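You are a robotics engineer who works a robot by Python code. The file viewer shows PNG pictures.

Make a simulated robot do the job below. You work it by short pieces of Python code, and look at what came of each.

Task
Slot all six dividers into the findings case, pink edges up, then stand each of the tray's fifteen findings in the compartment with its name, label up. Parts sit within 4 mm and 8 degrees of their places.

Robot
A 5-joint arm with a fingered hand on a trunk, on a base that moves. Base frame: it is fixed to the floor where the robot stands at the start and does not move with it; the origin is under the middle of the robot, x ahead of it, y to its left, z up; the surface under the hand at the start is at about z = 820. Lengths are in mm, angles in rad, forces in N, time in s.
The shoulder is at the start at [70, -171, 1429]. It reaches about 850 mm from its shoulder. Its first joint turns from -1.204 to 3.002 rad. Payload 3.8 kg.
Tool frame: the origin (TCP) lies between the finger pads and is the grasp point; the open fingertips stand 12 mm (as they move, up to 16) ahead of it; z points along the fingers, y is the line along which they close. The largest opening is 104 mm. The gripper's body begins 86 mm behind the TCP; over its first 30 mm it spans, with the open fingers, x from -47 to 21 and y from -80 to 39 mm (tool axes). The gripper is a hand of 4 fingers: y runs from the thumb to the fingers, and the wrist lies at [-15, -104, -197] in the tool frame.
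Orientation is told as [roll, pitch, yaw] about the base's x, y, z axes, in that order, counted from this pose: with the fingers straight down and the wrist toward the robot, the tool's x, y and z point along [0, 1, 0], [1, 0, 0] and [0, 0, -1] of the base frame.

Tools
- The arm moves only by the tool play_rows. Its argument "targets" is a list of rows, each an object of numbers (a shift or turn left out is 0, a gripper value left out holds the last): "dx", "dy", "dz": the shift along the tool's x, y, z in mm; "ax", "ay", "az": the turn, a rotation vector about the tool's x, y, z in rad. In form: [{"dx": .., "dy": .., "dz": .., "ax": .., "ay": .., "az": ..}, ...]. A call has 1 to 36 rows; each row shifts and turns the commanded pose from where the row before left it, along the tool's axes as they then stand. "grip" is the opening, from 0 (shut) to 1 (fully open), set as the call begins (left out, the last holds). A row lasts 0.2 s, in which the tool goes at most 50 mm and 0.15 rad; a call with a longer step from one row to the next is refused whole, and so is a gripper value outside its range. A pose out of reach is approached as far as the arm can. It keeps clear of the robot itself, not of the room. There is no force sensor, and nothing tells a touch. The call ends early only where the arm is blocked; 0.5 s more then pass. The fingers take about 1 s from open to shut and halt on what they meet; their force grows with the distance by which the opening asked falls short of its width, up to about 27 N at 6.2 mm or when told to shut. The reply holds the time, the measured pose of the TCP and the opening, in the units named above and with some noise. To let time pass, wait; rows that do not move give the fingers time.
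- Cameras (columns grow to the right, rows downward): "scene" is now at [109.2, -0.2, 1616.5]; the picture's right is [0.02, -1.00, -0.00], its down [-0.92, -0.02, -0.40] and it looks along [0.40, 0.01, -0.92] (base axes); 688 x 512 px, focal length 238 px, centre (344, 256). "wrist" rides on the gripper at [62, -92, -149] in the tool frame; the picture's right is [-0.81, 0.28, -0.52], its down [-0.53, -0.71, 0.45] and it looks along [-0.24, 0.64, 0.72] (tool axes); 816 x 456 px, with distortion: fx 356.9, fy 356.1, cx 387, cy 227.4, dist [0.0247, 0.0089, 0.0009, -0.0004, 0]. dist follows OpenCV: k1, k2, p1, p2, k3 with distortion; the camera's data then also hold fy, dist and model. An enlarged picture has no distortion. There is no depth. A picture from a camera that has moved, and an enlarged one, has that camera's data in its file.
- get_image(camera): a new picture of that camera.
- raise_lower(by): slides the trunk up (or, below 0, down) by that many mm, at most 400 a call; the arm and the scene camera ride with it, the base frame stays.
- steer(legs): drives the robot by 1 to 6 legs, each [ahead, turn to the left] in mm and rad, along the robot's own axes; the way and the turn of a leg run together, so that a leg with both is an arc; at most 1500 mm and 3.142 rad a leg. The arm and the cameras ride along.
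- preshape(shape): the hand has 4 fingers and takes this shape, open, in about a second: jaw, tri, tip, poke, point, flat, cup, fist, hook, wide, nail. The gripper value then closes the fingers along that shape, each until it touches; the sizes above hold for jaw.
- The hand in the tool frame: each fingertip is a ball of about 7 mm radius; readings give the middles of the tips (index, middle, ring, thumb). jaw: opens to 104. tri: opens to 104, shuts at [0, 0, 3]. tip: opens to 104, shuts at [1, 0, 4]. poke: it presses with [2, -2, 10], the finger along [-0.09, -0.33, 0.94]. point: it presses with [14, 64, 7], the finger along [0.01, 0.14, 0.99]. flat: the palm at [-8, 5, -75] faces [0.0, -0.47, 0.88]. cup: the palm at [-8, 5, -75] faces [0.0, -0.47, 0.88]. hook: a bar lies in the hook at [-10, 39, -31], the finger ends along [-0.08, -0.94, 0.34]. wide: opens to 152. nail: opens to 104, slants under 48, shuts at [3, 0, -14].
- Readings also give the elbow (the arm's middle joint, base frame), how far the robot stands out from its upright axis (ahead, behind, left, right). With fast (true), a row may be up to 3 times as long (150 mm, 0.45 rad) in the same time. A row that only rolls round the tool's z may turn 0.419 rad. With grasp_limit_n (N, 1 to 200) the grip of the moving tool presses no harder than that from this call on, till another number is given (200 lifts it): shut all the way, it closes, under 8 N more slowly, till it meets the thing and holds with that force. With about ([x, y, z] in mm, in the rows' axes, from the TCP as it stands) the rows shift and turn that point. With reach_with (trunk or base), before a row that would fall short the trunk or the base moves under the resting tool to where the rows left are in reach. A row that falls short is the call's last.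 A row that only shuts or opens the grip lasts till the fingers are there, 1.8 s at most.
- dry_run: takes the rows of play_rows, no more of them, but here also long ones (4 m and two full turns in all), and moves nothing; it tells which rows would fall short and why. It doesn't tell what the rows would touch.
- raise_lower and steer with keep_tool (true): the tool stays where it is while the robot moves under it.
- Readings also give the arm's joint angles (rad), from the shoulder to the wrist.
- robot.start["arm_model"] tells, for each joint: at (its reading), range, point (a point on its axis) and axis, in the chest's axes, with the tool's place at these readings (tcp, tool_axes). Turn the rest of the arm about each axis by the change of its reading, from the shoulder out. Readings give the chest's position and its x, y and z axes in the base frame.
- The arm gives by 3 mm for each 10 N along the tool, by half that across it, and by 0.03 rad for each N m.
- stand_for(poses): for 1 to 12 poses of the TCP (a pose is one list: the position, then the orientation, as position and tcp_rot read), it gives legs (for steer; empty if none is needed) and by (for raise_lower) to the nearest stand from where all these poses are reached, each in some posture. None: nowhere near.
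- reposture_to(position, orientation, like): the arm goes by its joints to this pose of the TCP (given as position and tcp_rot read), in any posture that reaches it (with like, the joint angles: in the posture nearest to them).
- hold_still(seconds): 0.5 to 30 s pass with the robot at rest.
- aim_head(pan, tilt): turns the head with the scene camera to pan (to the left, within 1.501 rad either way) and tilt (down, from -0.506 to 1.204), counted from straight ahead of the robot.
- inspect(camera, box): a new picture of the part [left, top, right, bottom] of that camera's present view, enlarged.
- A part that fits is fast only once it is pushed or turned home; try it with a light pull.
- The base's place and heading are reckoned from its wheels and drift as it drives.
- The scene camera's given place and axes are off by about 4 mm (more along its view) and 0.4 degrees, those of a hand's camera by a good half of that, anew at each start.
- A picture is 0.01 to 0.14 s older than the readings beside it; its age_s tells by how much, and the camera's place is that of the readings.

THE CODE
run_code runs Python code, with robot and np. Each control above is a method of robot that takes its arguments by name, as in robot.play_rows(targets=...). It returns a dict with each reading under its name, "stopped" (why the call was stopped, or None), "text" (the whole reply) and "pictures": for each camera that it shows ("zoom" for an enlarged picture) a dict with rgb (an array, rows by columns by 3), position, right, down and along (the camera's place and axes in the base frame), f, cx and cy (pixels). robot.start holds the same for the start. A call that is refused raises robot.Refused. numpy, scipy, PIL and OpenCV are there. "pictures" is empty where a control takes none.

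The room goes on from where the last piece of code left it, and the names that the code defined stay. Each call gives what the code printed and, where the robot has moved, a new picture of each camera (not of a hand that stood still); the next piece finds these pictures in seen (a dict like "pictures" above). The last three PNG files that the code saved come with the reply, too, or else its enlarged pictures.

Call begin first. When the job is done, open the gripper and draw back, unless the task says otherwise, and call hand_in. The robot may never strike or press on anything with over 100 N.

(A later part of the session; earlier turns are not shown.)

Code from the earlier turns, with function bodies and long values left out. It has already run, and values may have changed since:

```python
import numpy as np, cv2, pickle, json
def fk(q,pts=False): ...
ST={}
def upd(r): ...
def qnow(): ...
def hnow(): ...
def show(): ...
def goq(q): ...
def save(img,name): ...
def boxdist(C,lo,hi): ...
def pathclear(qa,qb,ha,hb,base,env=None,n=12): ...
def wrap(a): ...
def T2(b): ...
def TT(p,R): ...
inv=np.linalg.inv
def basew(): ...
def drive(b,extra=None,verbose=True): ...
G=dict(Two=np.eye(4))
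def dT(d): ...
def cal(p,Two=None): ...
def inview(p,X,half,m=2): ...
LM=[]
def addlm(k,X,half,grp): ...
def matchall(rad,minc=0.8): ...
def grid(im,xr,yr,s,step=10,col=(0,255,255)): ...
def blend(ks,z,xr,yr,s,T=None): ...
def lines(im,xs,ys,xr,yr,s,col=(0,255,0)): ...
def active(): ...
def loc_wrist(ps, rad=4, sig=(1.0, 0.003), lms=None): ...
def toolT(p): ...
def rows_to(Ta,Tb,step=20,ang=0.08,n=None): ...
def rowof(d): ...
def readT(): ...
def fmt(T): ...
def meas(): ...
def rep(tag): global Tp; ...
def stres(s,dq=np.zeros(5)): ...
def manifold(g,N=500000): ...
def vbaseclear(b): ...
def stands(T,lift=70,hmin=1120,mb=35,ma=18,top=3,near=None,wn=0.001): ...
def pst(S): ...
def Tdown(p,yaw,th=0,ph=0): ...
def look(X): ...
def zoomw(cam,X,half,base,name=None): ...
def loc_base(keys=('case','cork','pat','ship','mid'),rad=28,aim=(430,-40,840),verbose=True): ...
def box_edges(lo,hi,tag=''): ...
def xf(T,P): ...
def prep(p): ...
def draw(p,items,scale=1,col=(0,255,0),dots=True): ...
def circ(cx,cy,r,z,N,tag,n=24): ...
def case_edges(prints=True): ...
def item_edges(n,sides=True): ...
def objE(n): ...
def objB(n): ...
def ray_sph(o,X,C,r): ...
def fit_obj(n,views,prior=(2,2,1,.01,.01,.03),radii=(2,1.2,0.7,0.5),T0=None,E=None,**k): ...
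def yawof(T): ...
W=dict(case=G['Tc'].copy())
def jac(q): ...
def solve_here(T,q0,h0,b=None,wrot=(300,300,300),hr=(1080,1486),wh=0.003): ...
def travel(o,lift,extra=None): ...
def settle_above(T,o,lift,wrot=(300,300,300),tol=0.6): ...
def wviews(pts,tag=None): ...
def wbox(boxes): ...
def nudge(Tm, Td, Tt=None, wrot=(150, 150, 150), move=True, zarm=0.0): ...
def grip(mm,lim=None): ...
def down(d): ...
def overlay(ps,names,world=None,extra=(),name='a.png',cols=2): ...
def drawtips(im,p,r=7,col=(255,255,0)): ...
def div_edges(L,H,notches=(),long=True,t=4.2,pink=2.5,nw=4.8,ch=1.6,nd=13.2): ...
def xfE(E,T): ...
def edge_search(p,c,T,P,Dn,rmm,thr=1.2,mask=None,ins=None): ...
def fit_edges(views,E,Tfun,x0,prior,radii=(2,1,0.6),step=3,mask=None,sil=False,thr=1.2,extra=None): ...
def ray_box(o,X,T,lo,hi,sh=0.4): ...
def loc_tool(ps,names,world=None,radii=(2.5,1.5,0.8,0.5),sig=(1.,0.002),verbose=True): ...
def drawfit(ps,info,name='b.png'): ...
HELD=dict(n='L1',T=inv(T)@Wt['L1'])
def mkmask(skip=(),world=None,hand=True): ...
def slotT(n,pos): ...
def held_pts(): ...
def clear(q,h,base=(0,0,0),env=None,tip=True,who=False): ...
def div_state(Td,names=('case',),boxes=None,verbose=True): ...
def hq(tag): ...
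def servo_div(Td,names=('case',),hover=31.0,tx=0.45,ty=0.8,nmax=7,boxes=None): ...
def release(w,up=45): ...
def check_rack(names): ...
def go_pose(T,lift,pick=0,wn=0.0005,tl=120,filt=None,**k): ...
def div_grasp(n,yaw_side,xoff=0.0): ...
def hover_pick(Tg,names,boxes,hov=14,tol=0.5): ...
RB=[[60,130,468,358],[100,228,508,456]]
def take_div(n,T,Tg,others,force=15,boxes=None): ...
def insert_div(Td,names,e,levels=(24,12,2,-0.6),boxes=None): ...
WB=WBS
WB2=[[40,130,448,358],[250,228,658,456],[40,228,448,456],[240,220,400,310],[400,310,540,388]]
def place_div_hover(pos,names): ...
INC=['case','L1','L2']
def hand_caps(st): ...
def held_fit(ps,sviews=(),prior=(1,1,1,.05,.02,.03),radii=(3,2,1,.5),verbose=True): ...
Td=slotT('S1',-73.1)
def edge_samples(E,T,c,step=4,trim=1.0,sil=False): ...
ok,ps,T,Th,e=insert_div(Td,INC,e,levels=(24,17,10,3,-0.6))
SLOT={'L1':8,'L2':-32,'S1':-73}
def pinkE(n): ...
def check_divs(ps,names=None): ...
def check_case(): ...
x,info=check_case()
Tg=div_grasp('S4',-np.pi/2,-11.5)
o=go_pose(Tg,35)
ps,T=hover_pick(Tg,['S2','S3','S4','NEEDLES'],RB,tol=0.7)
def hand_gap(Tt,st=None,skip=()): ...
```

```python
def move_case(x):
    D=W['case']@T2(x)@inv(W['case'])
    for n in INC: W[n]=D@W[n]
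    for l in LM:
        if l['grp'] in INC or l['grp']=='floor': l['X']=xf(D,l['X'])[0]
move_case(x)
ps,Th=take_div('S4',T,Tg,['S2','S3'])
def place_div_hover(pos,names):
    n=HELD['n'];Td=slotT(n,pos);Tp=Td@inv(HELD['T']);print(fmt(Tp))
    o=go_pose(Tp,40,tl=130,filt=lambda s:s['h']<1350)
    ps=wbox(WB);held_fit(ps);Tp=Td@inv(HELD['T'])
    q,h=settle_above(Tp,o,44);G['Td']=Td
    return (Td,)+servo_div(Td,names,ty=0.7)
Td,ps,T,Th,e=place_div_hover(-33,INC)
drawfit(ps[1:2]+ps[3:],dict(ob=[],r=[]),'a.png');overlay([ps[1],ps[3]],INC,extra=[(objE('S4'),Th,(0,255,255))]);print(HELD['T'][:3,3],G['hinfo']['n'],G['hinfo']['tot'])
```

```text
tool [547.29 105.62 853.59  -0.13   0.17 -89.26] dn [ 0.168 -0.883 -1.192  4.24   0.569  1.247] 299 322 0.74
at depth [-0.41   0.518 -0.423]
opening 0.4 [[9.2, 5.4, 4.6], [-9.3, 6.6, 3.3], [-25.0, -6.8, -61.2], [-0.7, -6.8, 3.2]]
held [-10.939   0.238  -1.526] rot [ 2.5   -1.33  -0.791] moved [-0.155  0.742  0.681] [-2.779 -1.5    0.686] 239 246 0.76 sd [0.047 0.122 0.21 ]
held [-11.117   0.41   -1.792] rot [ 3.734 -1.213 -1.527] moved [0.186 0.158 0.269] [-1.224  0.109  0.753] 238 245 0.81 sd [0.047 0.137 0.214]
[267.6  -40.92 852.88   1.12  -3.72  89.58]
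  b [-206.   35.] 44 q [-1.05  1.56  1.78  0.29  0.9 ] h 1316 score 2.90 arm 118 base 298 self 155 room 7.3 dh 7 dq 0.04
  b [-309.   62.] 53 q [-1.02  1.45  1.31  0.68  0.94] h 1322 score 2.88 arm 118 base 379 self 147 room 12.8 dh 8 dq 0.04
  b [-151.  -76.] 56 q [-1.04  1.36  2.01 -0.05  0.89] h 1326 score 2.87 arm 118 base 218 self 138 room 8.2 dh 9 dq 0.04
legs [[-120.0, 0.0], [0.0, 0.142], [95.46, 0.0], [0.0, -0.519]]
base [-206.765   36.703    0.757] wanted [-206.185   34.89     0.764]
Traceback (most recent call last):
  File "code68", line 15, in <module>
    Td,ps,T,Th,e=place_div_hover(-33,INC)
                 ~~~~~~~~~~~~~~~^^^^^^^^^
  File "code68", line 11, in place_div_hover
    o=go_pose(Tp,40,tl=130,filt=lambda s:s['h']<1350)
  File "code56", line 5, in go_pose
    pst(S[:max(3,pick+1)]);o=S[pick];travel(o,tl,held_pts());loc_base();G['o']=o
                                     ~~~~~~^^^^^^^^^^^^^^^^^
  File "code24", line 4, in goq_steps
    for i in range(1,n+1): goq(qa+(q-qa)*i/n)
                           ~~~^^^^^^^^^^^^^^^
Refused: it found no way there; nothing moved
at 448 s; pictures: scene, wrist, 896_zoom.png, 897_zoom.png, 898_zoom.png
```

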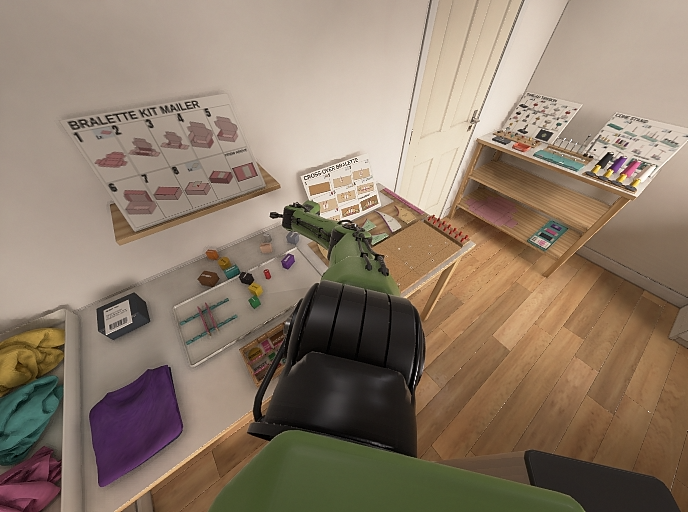

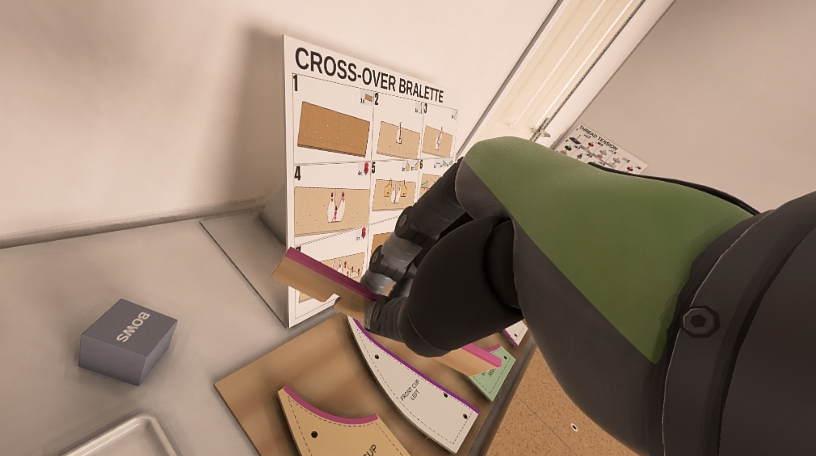

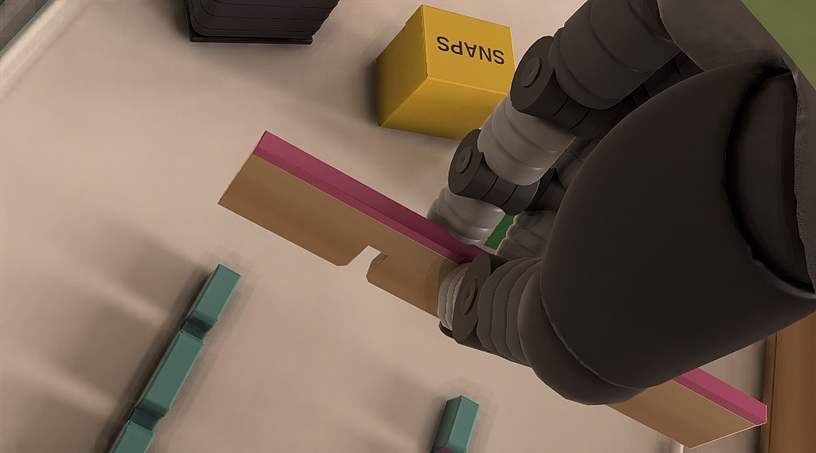

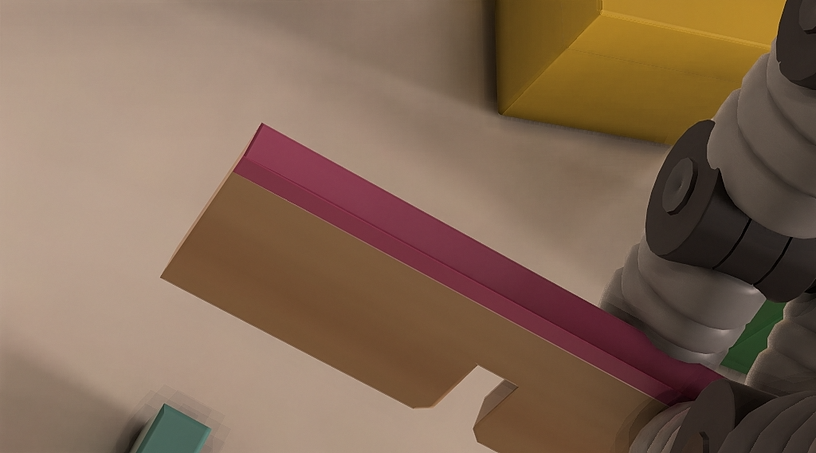

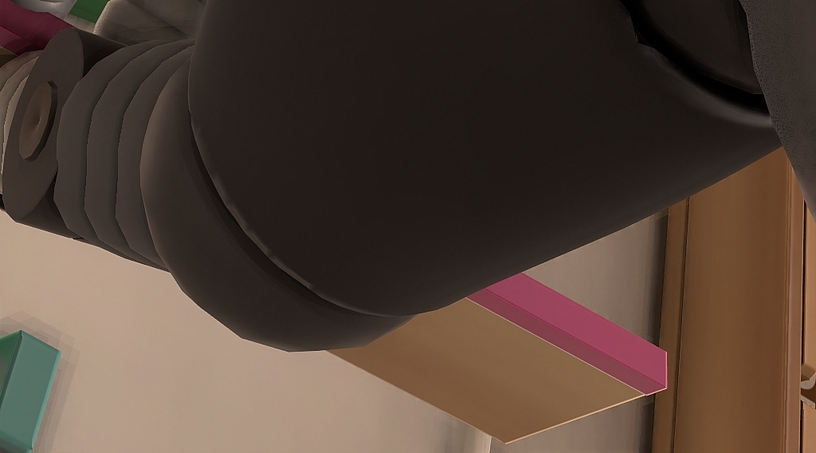

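```python
show()
def goq_rows(q):
    qa=qnow();Ta,Tb=TT(*fk(qa)),TT(*fk(q));n=2
    while True:
        Ts=[TT(*fk(qa+(q-qa)*i/n)) for i in range(n+1)];rows=[rowof(inv(a)@b) for a,b in zip(Ts,Ts[1:])]
        if max(np.linalg.norm([r['dx'],r['dy'],r['dz']]) for r in rows)<25 and max(np.linalg.norm([r['ax'],r['ay'],r['az']]) for r in rows)<0.08: break
        n+=1
    for i in range(0,n,36): upd(robot.play_rows(targets=rows[i:i+36]))
    print('rows joint error',qnow()-q)
def goq_steps(q,maxd=0.7):
    qa=qnow();n=max(1,int(np.ceil(np.abs((q-qa)*[1,1,1,0.7,0.4]).max()/maxd)))
    for i in range(1,n+1):
        qi=qa+(q-qa)*i/n
        try: goq(qi)
        except robot.Refused as e: print('refused at',qi,'-> rows');goq_rows(qi)
        if np.abs(qnow()-qi).max()>0.15: raise RuntimeError('arm off path %s %s'%(qnow(),qi))
Td=slotT('S4',-33);Tp=Td@inv(HELD['T'])
S=stands(Tp,60,near=basew(),top=3,wn=0.002);pst(S);o=S[0]
print(pathclear(qnow(),o['q'],hnow(),hnow(),basew()))
travel(o,130,held_pts());loc_base();show()
ps=wbox(WB);held_fit(ps)
save(ps[0],'a.png')
```

```text
t 447.6 p [577.8, -330.3, 1040.5] rpy [0.147, -0.353, -1.029] open 0.2 q [ 0.11   1.016  0.866 -0.972  1.674] h 1446.3 base [-215.4, 33.3, 0.746]
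  b [-206.   35.] 44 q [-1.05  1.56  1.78  0.29  0.9 ] h 1316 score 2.97 arm 118 base 298 self 155 room 7.3 dh 7 dq 0.04
  b [-260.   18.] 62 q [-1.04  1.22  1.39  0.52  0.84] h 1376 score 2.67 arm 118 base 314 self 126 room 8.8 dh 6 dq 0.04
  b [-264.  141.] 37 q [-1.04  1.66  1.45  0.68  0.91] h 1290 score 2.67 arm 118 base 329 self 162 room 8.0 dh 8 dq 0.04
39.90054671457011
refused at [-0.47   1.286  1.322 -0.34   1.286] -> rows
rows joint error [ 0.004 -0.005  0.003 -0.007 -0.003]
legs [[0.0, -0.018], [69.261, 0.0], [0.0, 0.026], [-70.0, 0.0]]
base [-204.147   35.541    0.763] wanted [-206.185   34.89     0.764]
loc {'BOWS': 2, 'RINGS': 1, 'THREAD': 1, 'PLUSH': 1, 'SNAPS': 1, 'BAND': 1, 'ship': 3, 'PICOT': 1, 'CLASPS': 1, 'LABELS': 1, 'SLIDERS': 1, 'STRAP': 1, 'HOOKS': 1} rms 0.16 dn [-0.001  0.006  0.017  0.044  0.061 -0.056] base [-204.823   34.981    0.761]
t 458.4 p [259.8, -48.5, 981.8] rpy [0.018, -0.066, 1.551] open 0.2 q [-1.049  1.553  1.78   0.29   0.892] h 1446.2 base [-211.7, 33.2, 0.747]
held [-10.98    0.487  -2.091] rot [ 3.491 -0.308 -3.638] moved [-0.128  0.061  0.306] [0.277 0.832 2.136] 238 241 0.6 sd [0.043 0.132 0.194]
at 458 s; pictures: scene, wrist, a.png
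```

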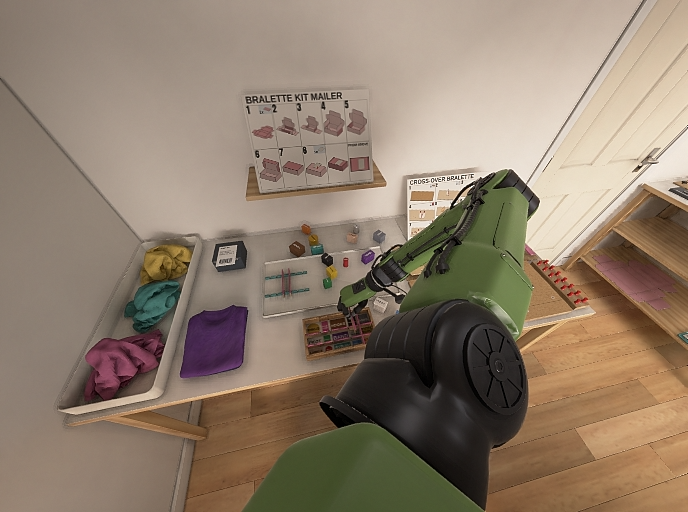

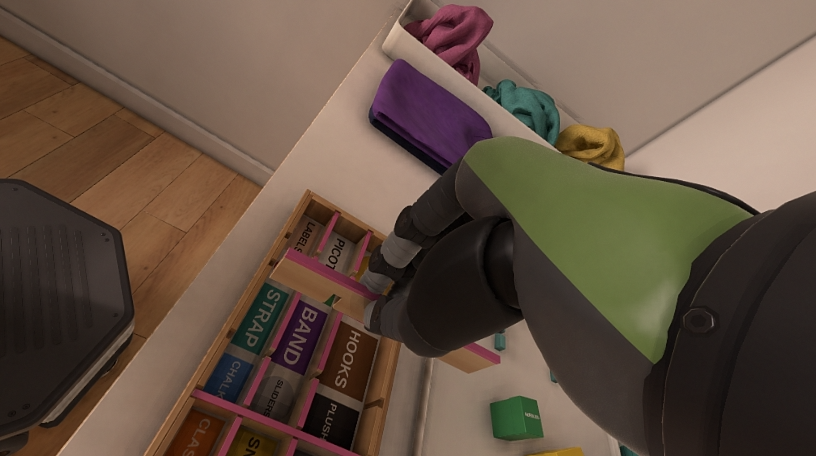

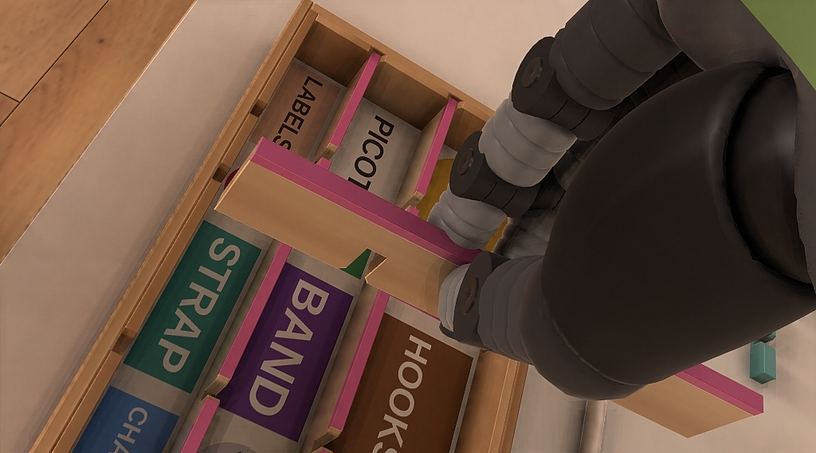

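```python
_drive=drive
def drive(b,extra=None,verbose=True):
    c=basew()
    if np.hypot(*(c[:2]-np.array(b)[:2]))<8 and abs(wrap(c[2]-b[2]))<0.015: return
    _drive(b,extra,verbose)
def finish_div(Td,pos,e):
    n=HELD['n'];ok,ps,T,Th,e=insert_div(Td,INC,e,levels=(24,17,10,3))
    if not ok: return False,ps
    down(e[:2,2].mean()+0.6);W[n]=Td;SLOT[n]=pos;release(11)
    ps=wbox(WB2[:3]);T=loc_tool(ps,['case']);check_divs(ps);INC.append(n);down(-80);return True,ps
Tp=Td@inv(HELD['T']);q,h=settle_above(Tp,o,44)
ps,T,Th,e=servo_div(Td,INC,ty=0.7);print(HELD['T'][:3,3],G['hinfo']['n'],G['hinfo']['tot'])
ok,ps=finish_div(Td,-33,e);save(ps[2],'a.png')
```

```text
ik q [-1.042  1.532  1.802  0.239  0.897] h 1318.3 ep [ 0. -0. -0.] er [-0.  0. -0.] clear (179.35944918626623, 'cork', 11)
ERR +end [ 0.684  0.137 45.21 ] -end [ 0.685  0.405 44.767] top [ 0.596  0.207 44.988] rot [ 0.142 -0.195 -0.118]
nudge ep [ -0.57   -0.285 -44.99 ] ew [-0.142  0.195  0.118] dq [-0.003  0.005 -0.     0.001  0.003] arm dz 0.0 left [-0.003  0.002  0.   ]
ERR +end [-1.046 -3.198 30.35 ] -end [-0.933  2.217 30.357] top [-0.996 -0.671 30.353] rot [ 0.397 -0.005 -2.387]
nudge ep [  1.054   0.51  -30.351] ew [-0.397  0.005  2.387] dq [-0.009  0.031 -0.008  0.024 -0.008] arm dz 2.3 left [0.004 0.009 0.001]
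ERR +end [-0.151 -0.243 31.39 ] -end [-0.15  -0.692 31.372] top [-0.154 -0.463 31.381] rot [-0.011 -0.008  0.198]
[-10.323  -0.033  -2.013] 387 406
ERR +end [ 0.711  0.507 23.328] -end [ 0.711  0.187 23.576] top [ 0.761  0.368 23.452] rot [-0.046  0.11   0.141]
ERR +end [ 0.676  0.243 17.323] -end [ 0.677 -0.035 17.756] top [ 0.763  0.14  17.539] rot [-0.081  0.191  0.123]
ERR +end [-0.674  0.301  8.709] -end [-0.631 -0.739 11.907] top [-0.012 -0.336 10.3  ] rot [0.263 1.41  0.455]
ERR +end [-2.296 -0.156 -3.547] -end [-1.858 -5.055  5.923] top [-0.295  0.113  0.984] rot [-5.923  4.063  2.375]
HELD UP at 3
at 467 s; pictures: scene, wrist, a.png
```

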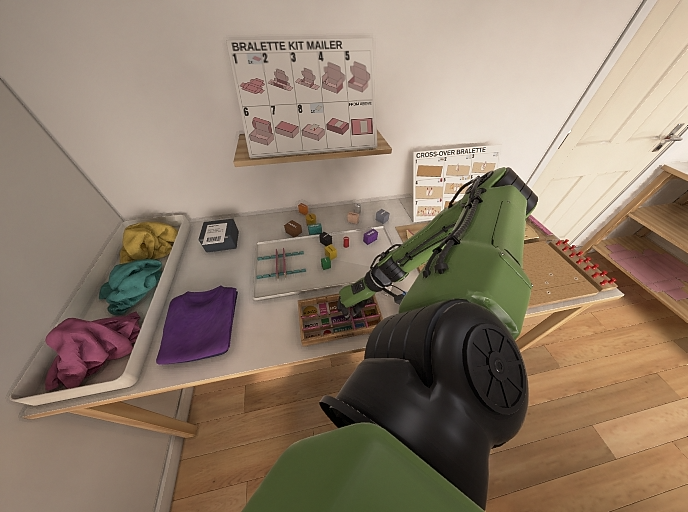

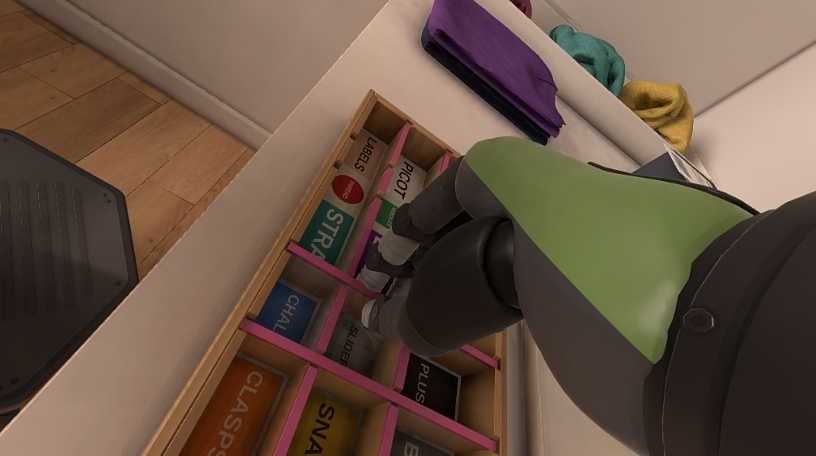

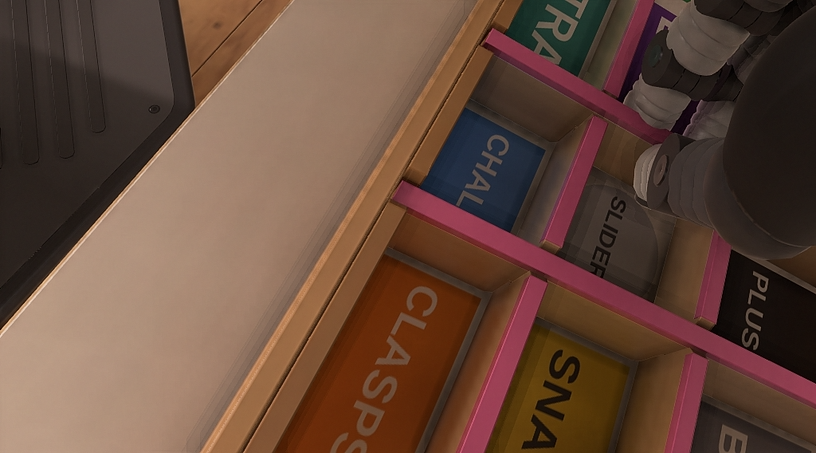

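```python
def seat_state(n,pos,zexp):
    ps=wbox(WB2);T=loc_tool(ps,INC,verbose=False);T0=slotT(n,pos)@TT([0,0,zexp],np.eye(3))
    x,info=fit_edges(ps,pinkE(n),lambda x,k:T0@dT(x),np.zeros(6),(.6,.25,2,.003,.02,.003),(3,2,1,.5),mask=mkmask([n]))
    z=np.array([x[2]-65*x[4],x[2]+65*x[4]])+zexp;print('seat',n,x[:2],'z ends',z,info['n'],info['tot']);HELD['T']=inv(T)@T0@dT(x)
    return ps,z
def finish_div(Td,pos,e,z=None):
    n=HELD['n']
    if z is None:
        ok,ps,T,Th,e=insert_div(Td,INC,e,levels=(24,))
        if not ok: return False,ps
        z=e[:2,2]
    for zz in (17,10,3):
        if z.mean()<zz+2: continue
        down(z.mean()-zz);ps,z=seat_state(n,pos,zz)
        if z.max()>zz+2.5: print('HELD UP');return False,ps
    down(z.mean()+0.6);W[n]=Td;SLOT[n]=pos;release(11)
    ps=wbox(WB2[:3]);T=loc_tool(ps,['case']);check_divs(ps);INC.append(n);down(-80);return True,ps
ps,z=seat_state('S4',-33,3)
if z.max()<5: ok,ps=finish_div(Td,-33,None,z)
save(ps[2],'a.png')
```

```text
seat S4 [ 0.033 -0.229] z ends [-0.134  2.733] 154 154
tool [268.67 -41.13 897.47   0.36  -3.06  90.07] dn [-0.026 -0.904  0.704 -2.167  3.707 -1.197] 766 787 0.74
L1 dx 0.05 dy 0.13 z at ends -0.44 -0.20 107 108
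L2 dx 0.33 dy -0.11 z at ends 0.08 -1.37 307 307
S1 dx -0.00 dy -0.30 z at ends -0.23 -0.16 147 147
S4 dx 0.00 dy -0.17 z at ends -0.74 -0.22 117 117
at 472 s; pictures: scene, wrist, a.png
```

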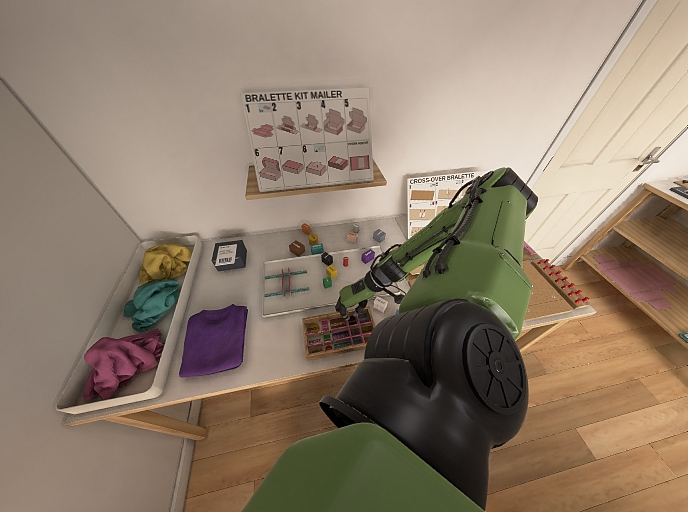

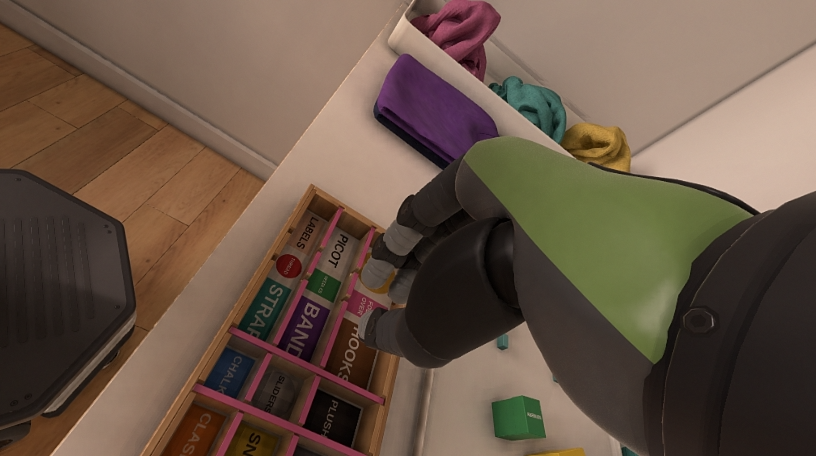

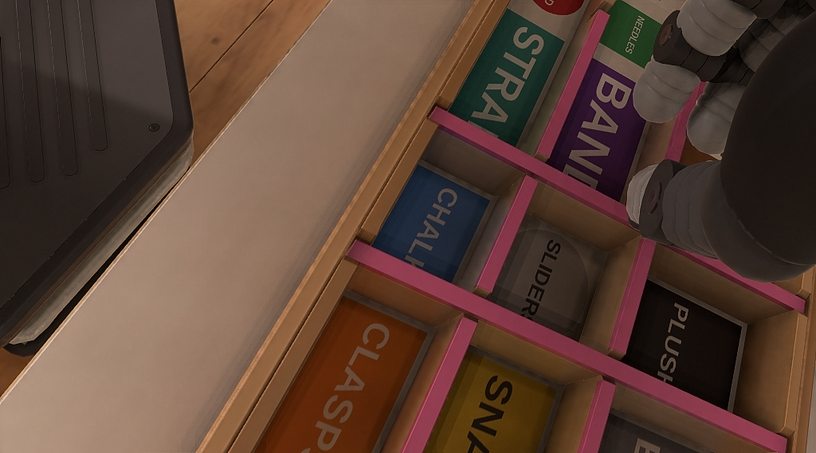

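```python
x,info=check_case()
if info['n']>300: move_case(x)
Tg=div_grasp('S2',-np.pi/2,-11.5);Tg[2,3]=854.4;print(fmt(Tg))
o=go_pose(Tg,35)
grip(3);grip(8.5)
q,h=settle_above(Tg,o,35)
ps,T=hover_pick(Tg,['S2','S3'],RB,tol=0.6);print(fmt(Tg),ST['opening'],ST['fingertips'],hand_gap(Tg))
ps,Th=take_div('S2',T,Tg,['S3'])
overlay(ps[:2],[],extra=[(objE('S2'),Th)])
```

```text
loc {'BOWS': 2, 'RINGS': 1, 'THREAD': 1, 'PLUSH': 1, 'SNAPS': 1, 'BAND': 1, 'ship': 3, 'PICOT': 1, 'CLASPS': 1, 'LABELS': 1, 'SLIDERS': 1, 'STRAP': 1, 'HOOKS': 1} rms 0.16 dn [ 0.    -0.066 -0.221  0.502 -0.024  0.026] base [-206.143   34.181    0.761]
case shift [0.019 0.06  0.   ] 635 698
[545.56 190.38 854.4    0.     0.   -89.11]
  b [-202.  239.] 60 q [ 0.66  0.78  0.35 -1.46  1.97] h 1337 score 2.65 arm 122 base 245 self 172 room 4.0 dh 22 dq 0.08
  b [-186.  113.] 67 q [ 0.7   0.76  0.39 -1.61  2.08] h 1321 score 2.65 arm 122 base 228 self 174 room 4.1 dh 26 dq 0.09
  b [-195.  386.] 50 q [ 0.63  0.8   0.32 -1.31  1.82] h 1346 score 2.61 arm 122 base 104 self 170 room 3.9 dh 20 dq 0.07
legs [[0.0, -1.2], [-270.018, 0.0], [0.0, 1.04]]
base [-461.51   148.045    0.599] wanted [-450.   150.     0.6]
legs [[0.0, -0.26], [274.364, 0.0], [0.0, 0.701]]
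base [-195.606  243.831    1.044] wanted [-201.676  239.34     1.041]
loc {'BOWS': 2, 'RINGS': 1, 'THREAD': 1, 'cork': 20, 'SNAPS': 1, 'BAND': 2, 'ship': 3, 'PICOT': 1, 'CLASPS': 1, 'STRAP': 1, 'pat': 7, 'CHALK': 2, 'PLUSH': 1} rms 0.10 dn [-0.     0.009  0.026  0.021  0.078 -0.075] base [-193.225  242.872    1.059]
ik q [ 0.663  0.775  0.246 -1.369  1.983] h 1358.4 ep [ 0.001 -0.    -0.   ] er [-0. -0.  0.] clear (60.41170289975071, 'cloth', 19)
tool [545.99 190.03 890.42  -0.21   0.05 -89.23] dn [-1.774 -0.608  1.203 -2.952  1.289 -1.155] 404 410 0.85
tool [544.57 189.82 867.32  -0.14   0.11 -89.2 ] dn [-0.096 -0.168  0.356 -2.71   0.285 -0.028] 307 311 0.86
[545.56 190.38 854.4    0.     0.   -89.11] 7.2 [[8.1, 10.8, 3.4], [-8.5, 10.3, 4.2], [-24.9, -6.6, -55.7], [-0.1, -12.1, 3.5]] [(1.3, 'S2'), (1.4, 'S3'), (69.4, 'NEEDLES')]
tool [545.05 189.35 855.51  -0.32  -0.02 -89.4 ] dn [ 0.022 -0.544  1.696 -5.559  3.61   0.526] 268 288 0.75
at depth [-0.519  1.025 -1.106]
opening 0.2 [[8.5, 5.5, 4.0], [-8.0, 5.4, 2.7], [-25.4, -5.8, -64.0], [0.1, -7.6, 1.6]]
held [-10.199  -0.694   0.357] rot [ 1.978  1.099 -1.125] moved [-0.783  0.282  0.39 ] [-2.09   0.785  0.834] 243 243 0.69 sd [0.044 0.125 0.212]
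held [-10.844  -0.187   1.548] rot [ 3.56   0.584 -0.248] moved [ 0.678  0.535 -1.16 ] [-1.578 -0.485 -0.9  ] 197 222 0.8 sd [0.054 0.151 0.245]
at 504 s; pictures: scene, wrist, a.png
```

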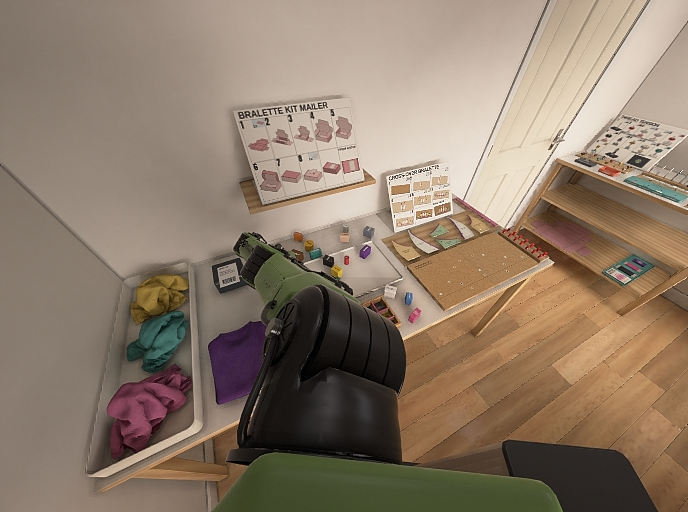

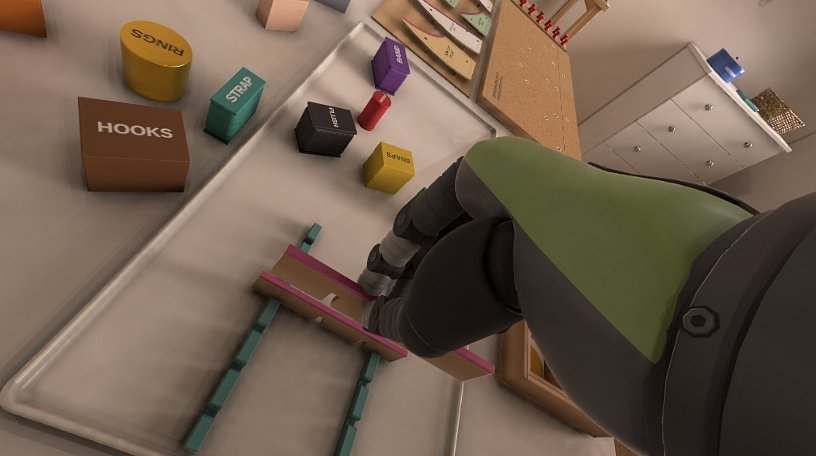

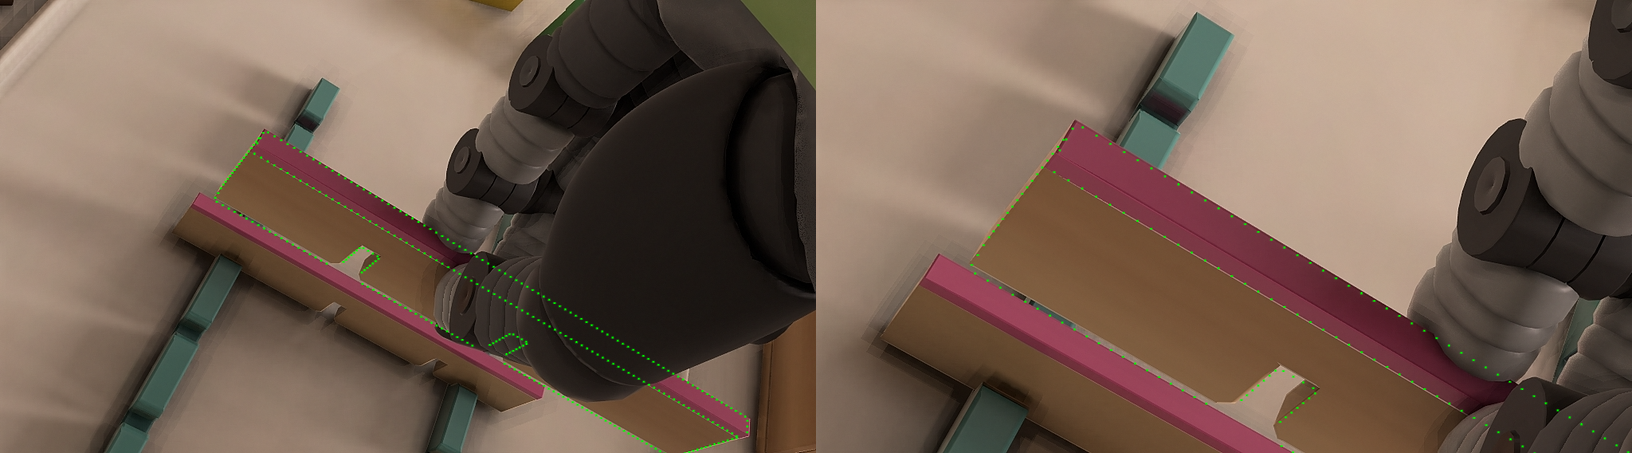

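```python
HELD['T'][:3,3]=[-10.2,-0.5,0.3]
Td,ps,T,Th,e=place_div_hover(33,INC);print(HELD['T'][:3,3],G['hinfo']['n'],G['hinfo']['tot'])
overlay([ps[1],ps[3]],[],extra=[(objE('S2'),Th,(0,255,255))])
```

```text
[267.24  25.68 854.67  -0.72  -3.56  90.92]
  b [-237.  173.] 38 q [-1.05  1.64  1.61  0.5   0.85] h 1305 score 2.87 arm 120 base 298 self 161 room 7.4 dh 8 dq 0.04
  b [-333.  241.] 51 q [-1.05  1.43  0.98  1.02  0.84] h 1296 score 2.85 arm 120 base 248 self 145 room 10.4 dh 10 dq 0.05
  b [-309.   76.] 46 q [-0.95  1.69  1.55  0.49  1.06] h 1273 score 2.82 arm 120 base 394 self 165 room 14.4 dh 10 dq 0.04
legs [[0.0, -0.058], [-81.223, 0.0], [0.0, -0.342]]
base [-238.21   174.473    0.67 ] wanted [-236.969  173.453    0.66 ]
refused at [-0.477  1.351  1.159 -0.126  1.231] -> rows
rows joint error [-0.006  0.005  0.002 -0.003  0.013]
loc {'BOWS': 2, 'RINGS': 1, 'THREAD': 1, 'PLUSH': 1, 'SNAPS': 1, 'ship': 3, 'PICOT': 2, 'CLASPS': 1, 'LABELS': 1, 'STRAP': 1, 'HOOKS': 1} rms 0.14 dn [-0.    -0.001 -0.003  0.039  0.03  -0.03 ] base [-236.971  175.224    0.664]
held [-10.162  -0.939  -0.154] rot [ 2.105 -0.895  1.798] moved [-0.044 -0.466  0.426] [ 1.462 -1.417 -2.084] 218 220 0.6 sd [0.052 0.128 0.182]
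ik q [-1.074  1.682  1.594  0.53   0.87 ] h 1304.0 ep [-0.  0.  0.] er [-0. -0.  0.] clear (199.08212251012196, 'cloth', 18)
ERR +end [ 1.408 -0.411 45.752] -end [ 1.458  1.35  42.611] top [ 0.809  0.737 44.172] rot [-0.581 -1.381 -0.783]
nudge ep [ -1.316  -0.499 -44.185] ew [0.581 1.381 0.783] dq [-0.004  0.011 -0.02   0.047  0.012] arm dz 3.2 left [0.029 0.018 0.001]
ERR +end [ 0.359 -0.152 33.139] -end [ 0.359 -0.322 32.994] top [ 0.33   0.089 33.064] rot [-0.717 -0.064  0.074]
[-10.115  -0.968  -0.432] 415 420
at 522 s; pictures: scene, wrist, a.png
```

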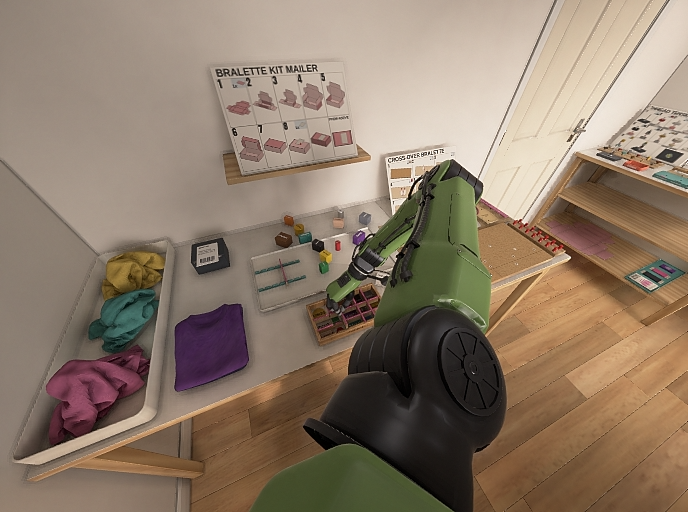

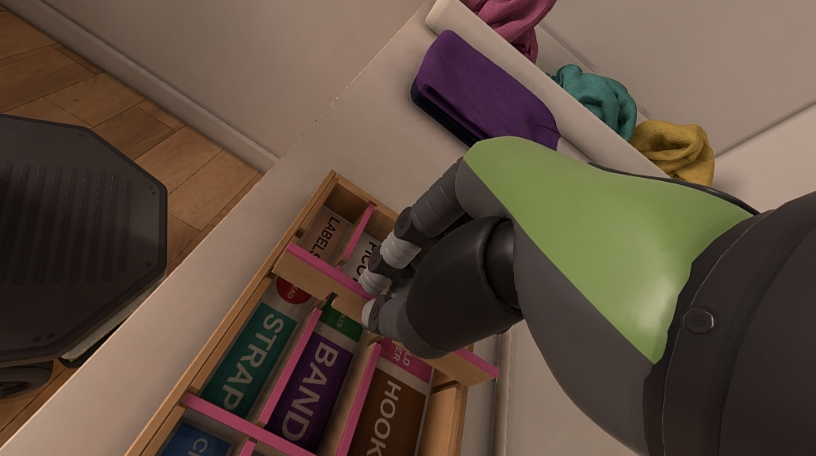

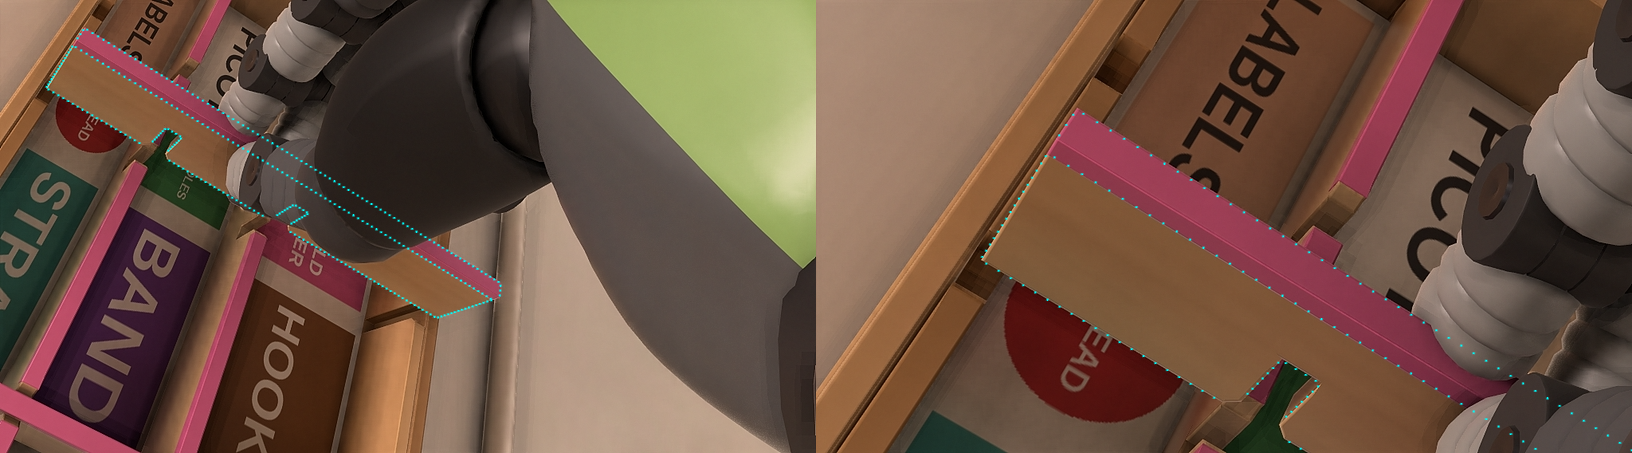

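```python
ok,ps=finish_div(Td,33,e);print(ok);save(ps[2],'a.png')
```

```text
ERR +end [ 0.477 -0.29  23.962] -end [ 0.478 -0.774 23.883] top [ 0.461 -0.269 23.921] rot [-0.579 -0.036  0.213]
seat S2 [-0.192 -0.297] z ends [16.353 15.688] 156 160
seat S2 [-0.05  -0.352] z ends [10.797  9.713] 155 159
seat S2 [-0.036 -0.375] z ends [0.988 4.608] 148 148
tool [266.79  24.96 898.6    1.89  -2.78  93.52] dn [ 1.2    0.292  1.007  0.225 -1.214  0.464] 813 815 0.55
L1 dx 0.17 dy 0.19 z at ends -0.36 -0.45 85 85
L2 dx 0.17 dy 0.02 z at ends -0.47 -1.02 264 264
S1 dx 0.00 dy 0.00 z at ends 0.00 0.00 0 0
S4 dx 0.00 dy 0.02 z at ends -1.40 -1.16 48 48
S2 dx -0.00 dy -0.18 z at ends -1.23 -0.56 143 143
True
at 530 s; pictures: scene, wrist, a.png
```

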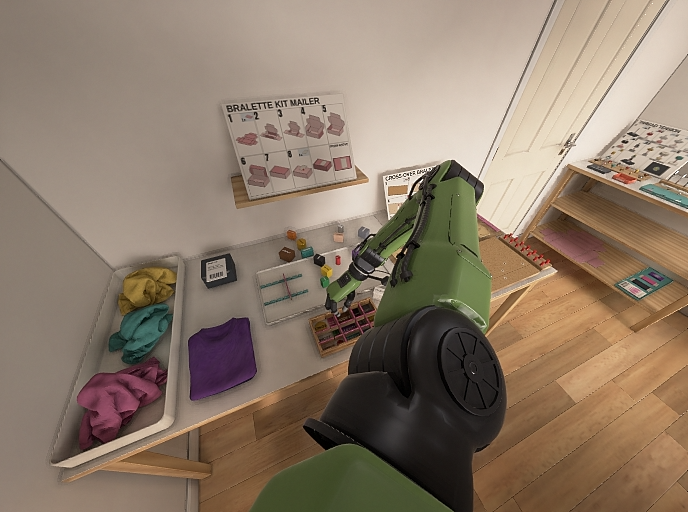

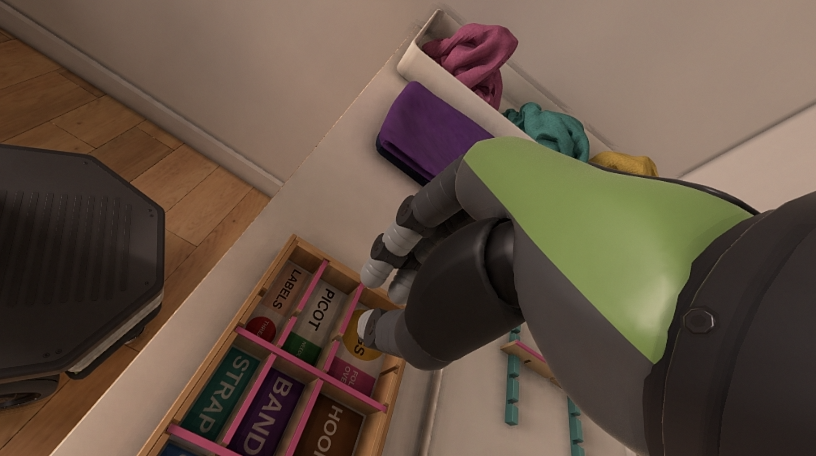

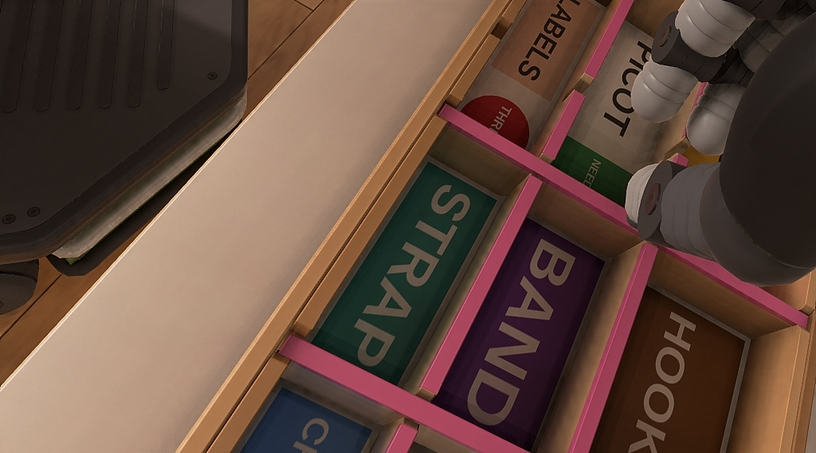

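```python
x,info=check_case()
if info['n']>300: move_case(x)
sv=check_rack(['S3'])
Tg=div_grasp('S3',np.pi/2,-11.5);Tg[2,3]-=1.0;print(fmt(Tg))
o=go_pose(Tg,35)
q,h=settle_above(Tg,o,35)
ps,T=hover_pick(Tg,['S3'],[[180,190,520,380],[240,228,500,373],[100,228,508,456]],tol=0.7);print(fmt(Tg),ST['opening'],hand_gap(Tg))
ps,Th=take_div('S3',T,Tg,[])
Td,ps,T,Th,e=place_div_hover(65,INC);print(HELD['T'][:3,3],G['hinfo']['n'],G['hinfo']['tot'])
overlay([ps[1],ps[3]],[],extra=[(objE('S3'),Th,(0,255,255))])
```

```text
loc {'BOWS': 2, 'RINGS': 1, 'THREAD': 1, 'PLUSH': 1, 'SNAPS': 1, 'ship': 3, 'PICOT': 1, 'CLASPS': 1, 'LABELS': 1, 'STRAP': 1, 'HOOKS': 1} rms 0.19 dn [ 0.001 -0.076 -0.235  0.557 -0.016  0.021] base [-238.567  174.151    0.665]
case shift [ 0.048 -0.037  0.001] 559 570
loc {'BOWS': 2, 'RINGS': 1, 'THREAD': 1, 'PLUSH': 2, 'SNAPS': 2, 'ship': 3, 'PICOT': 1, 'CLASPS': 1, 'LABELS': 1, 'STRAP': 2, 'HOOKS': 2} rms 0.18 dn [ 0.003 -0.064 -0.2    0.656  0.007  0.004] base [-238.669  174.243    0.665]
S3 [535.507 161.899 854.494] [-0.609 -0.013  0.844] 222 224
[524.01 161.73 853.19   0.     0.    90.84]
  b [-94. 230.] 50 q [-1.    1.68  1.35  0.63  1.1 ] h 1276 score 2.85 arm 112 base 167 self 164 room 14.2 dh 10 dq 0.04
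  b [-143.  155.] 63 q [-0.98  1.57  1.15  0.71  1.17] h 1279 score 2.83 arm 112 base 192 self 157 room 13.9 dh 11 dq 0.04
  b [-85. 362.] 42 q [-1.05  1.7   1.16  0.88  0.97] h 1261 score 2.81 arm 112 base 116 self 165 room 9.4 dh 11 dq 0.04
legs [[0.0, -0.298], [155.933, 0.0], [0.0, 0.511]]
base [-89.38  232.612   0.883] wanted [-93.897 229.741   0.878]
loc {'cork': 22, 'ship': 3, 'STRAP': 1, 'pat': 7, 'CHALK': 2} rms 0.07 dn [-0.    -0.017 -0.054  0.057  0.055 -0.049] base [-93.349 229.75    0.884]
ik q [-1.004  1.676  1.344  0.628  1.091] h 1278.3 ep [ 0. -0. -0.] er [ 0.  0. -0.] clear (74.27162975427812, 'cloth', 18)
tool [524.06 161.48 888.98   0.29   0.6   90.98] dn [ 3.799 -1.77  -0.262 -5.402 -6.24  -0.94 ] 350 359 0.79
tool [524.   161.58 866.54   0.19   0.51  90.96] dn [ 1.347 -1.694 -0.263 -4.064 -5.464 -2.021] 296 319 0.86
[524.01 161.73 853.19   0.     0.    90.84] 10.8 [(2.5, 'S3'), (38.7, 'NEEDLES'), (123.6, 'SNAPS')]
tool [524.   160.8  853.16   0.23   0.33  91.03] dn [ 1.386 -0.481 -0.985 -0.845 -4.571 -2.216] 207 213 0.81
at depth [ 0.021 -0.925  0.029]
opening 1.5 [[9.2, 5.5, 4.1], [-9.5, 6.2, 3.3], [-25.5, -7.0, -60.9], [0.9, -7.3, 1.7]]
held [-11.494  -0.338  -3.784] rot [ 0.358 -0.639 -0.833] moved [-0.01  -1.234  2.395] [-0.072 -0.398  1.015] 248 252 0.65 sd [0.048 0.12  0.192]
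held [-11.522  -0.422  -3.898] rot [ 0.216 -0.545 -0.866] moved [ 0.028 -0.085  0.113] [0.143 0.092 0.033] 251 251 0.63 sd [0.046 0.119 0.189]
[265.24  57.68 850.65   0.41  -0.21  90.34]
  b [-230.   82.] 51 q [-1.05  1.56  1.78  0.19  0.98] h 1321 score 2.87 arm 122 base 304 self 155 room 8.7 dh 7 dq 0.04
  b [-284.  189.] 41 q [-1.05  1.7   1.51  0.54  0.98] h 1292 score 2.85 arm 122 base 288 self 165 room 8.3 dh 8 dq 0.04
  b [-116.   57.] 43 q [-1.04  1.68  2.27 -0.23  0.98] h 1267 score 2.82 arm 122 base 209 self 164 room 4.8 dh 11 dq 0.05
legs [[0.0, -0.058], [-201.224, 0.0], [0.0, 0.065]]
base [-232.296   79.485    0.886] wanted [-229.867   82.212    0.89 ]
loc {'RINGS': 1, 'PLUSH': 1, 'cork': 5, 'SNAPS': 1, 'ship': 3, 'CLASPS': 1, 'LABELS': 1, 'SLIDERS': 1, 'STRAP': 1, 'HOOKS': 1} rms 0.17 dn [-0.    -0.001 -0.004  0.056  0.095 -0.091] base [-229.34    83.71     0.886]
held [-12.528   0.07   -1.862] rot [ 1.478  0.434 -0.709] moved [ 0.993  0.485 -2.043] [-1.256  0.989 -0.149] 228 243 0.77 sd [0.054 0.138 0.231]
ik q [-1.039  1.521  1.778  0.195  0.936] h 1324.6 ep [ 0.  0. -0.] er [0. 0. 0.] clear (167.7117328929991, 'cloth', 18)
ERR +end [-1.167  4.137 44.102] -end [-0.871 -4.084 47.168] top [-0.426  0.366 45.626] rot [-0.708  1.33   3.634]
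nudge ep [  1.13   -0.005 -45.632] ew [ 0.708 -1.33  -3.634] dq [ 0.023 -0.058  0.019 -0.059 -0.008] arm dz -3.7 left [ 0.    -0.029 -0.002]
ERR +end [-0.274 -6.219 34.191] -end [ 0.187  4.168 30.77 ] top [-0.775 -1.601 32.463] rot [ 1.332 -1.563 -4.566]
nudge ep [  0.101   1.026 -32.48 ] ew [-1.332  1.563  4.566] dq [-0.031  0.087 -0.018  0.063  0.024] arm dz 5.9 left [-0.022  0.039  0.002]
ERR +end [-0.961  2.303 31.642] -end [-0.902 -1.291 33.178] top [-0.629  0.687 32.408] rot [-0.39   0.671  1.587]
nudge ep [  1.021  -0.487 -32.408] ew [ 0.39  -0.671 -1.587] dq [ 0.011 -0.027  0.006 -0.024 -0.006] arm dz -1.8 left [ 0.005 -0.013 -0.001]
ERR +end [ 0.932 -1.145 33.896] -end [ 0.971  0.841 31.419] top [ 0.46   0.057 32.652] rot [-0.453 -1.088 -0.88 ]
nudge ep [ -0.875   0.132 -32.66 ] ew [0.453 1.088 0.88 ] dq [-0.004  0.012 -0.016  0.04   0.009] arm dz 1.4 left [0.019 0.016 0.001]
ERR +end [-0.242 -0.036 33.779] -end [-0.241  0.223 33.426] top [-0.312  0.174 33.602] rot [-0.177 -0.155 -0.114]
ERR +end [-0.033 -0.329 31.484] -end [-0.032 -0.021 31.134] top [-0.102 -0.073 31.309] rot [-0.224 -0.154 -0.136]
[-11.426  -0.955  -3.269] 424 427
at 564 s; pictures: scene, wrist, a.png
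```

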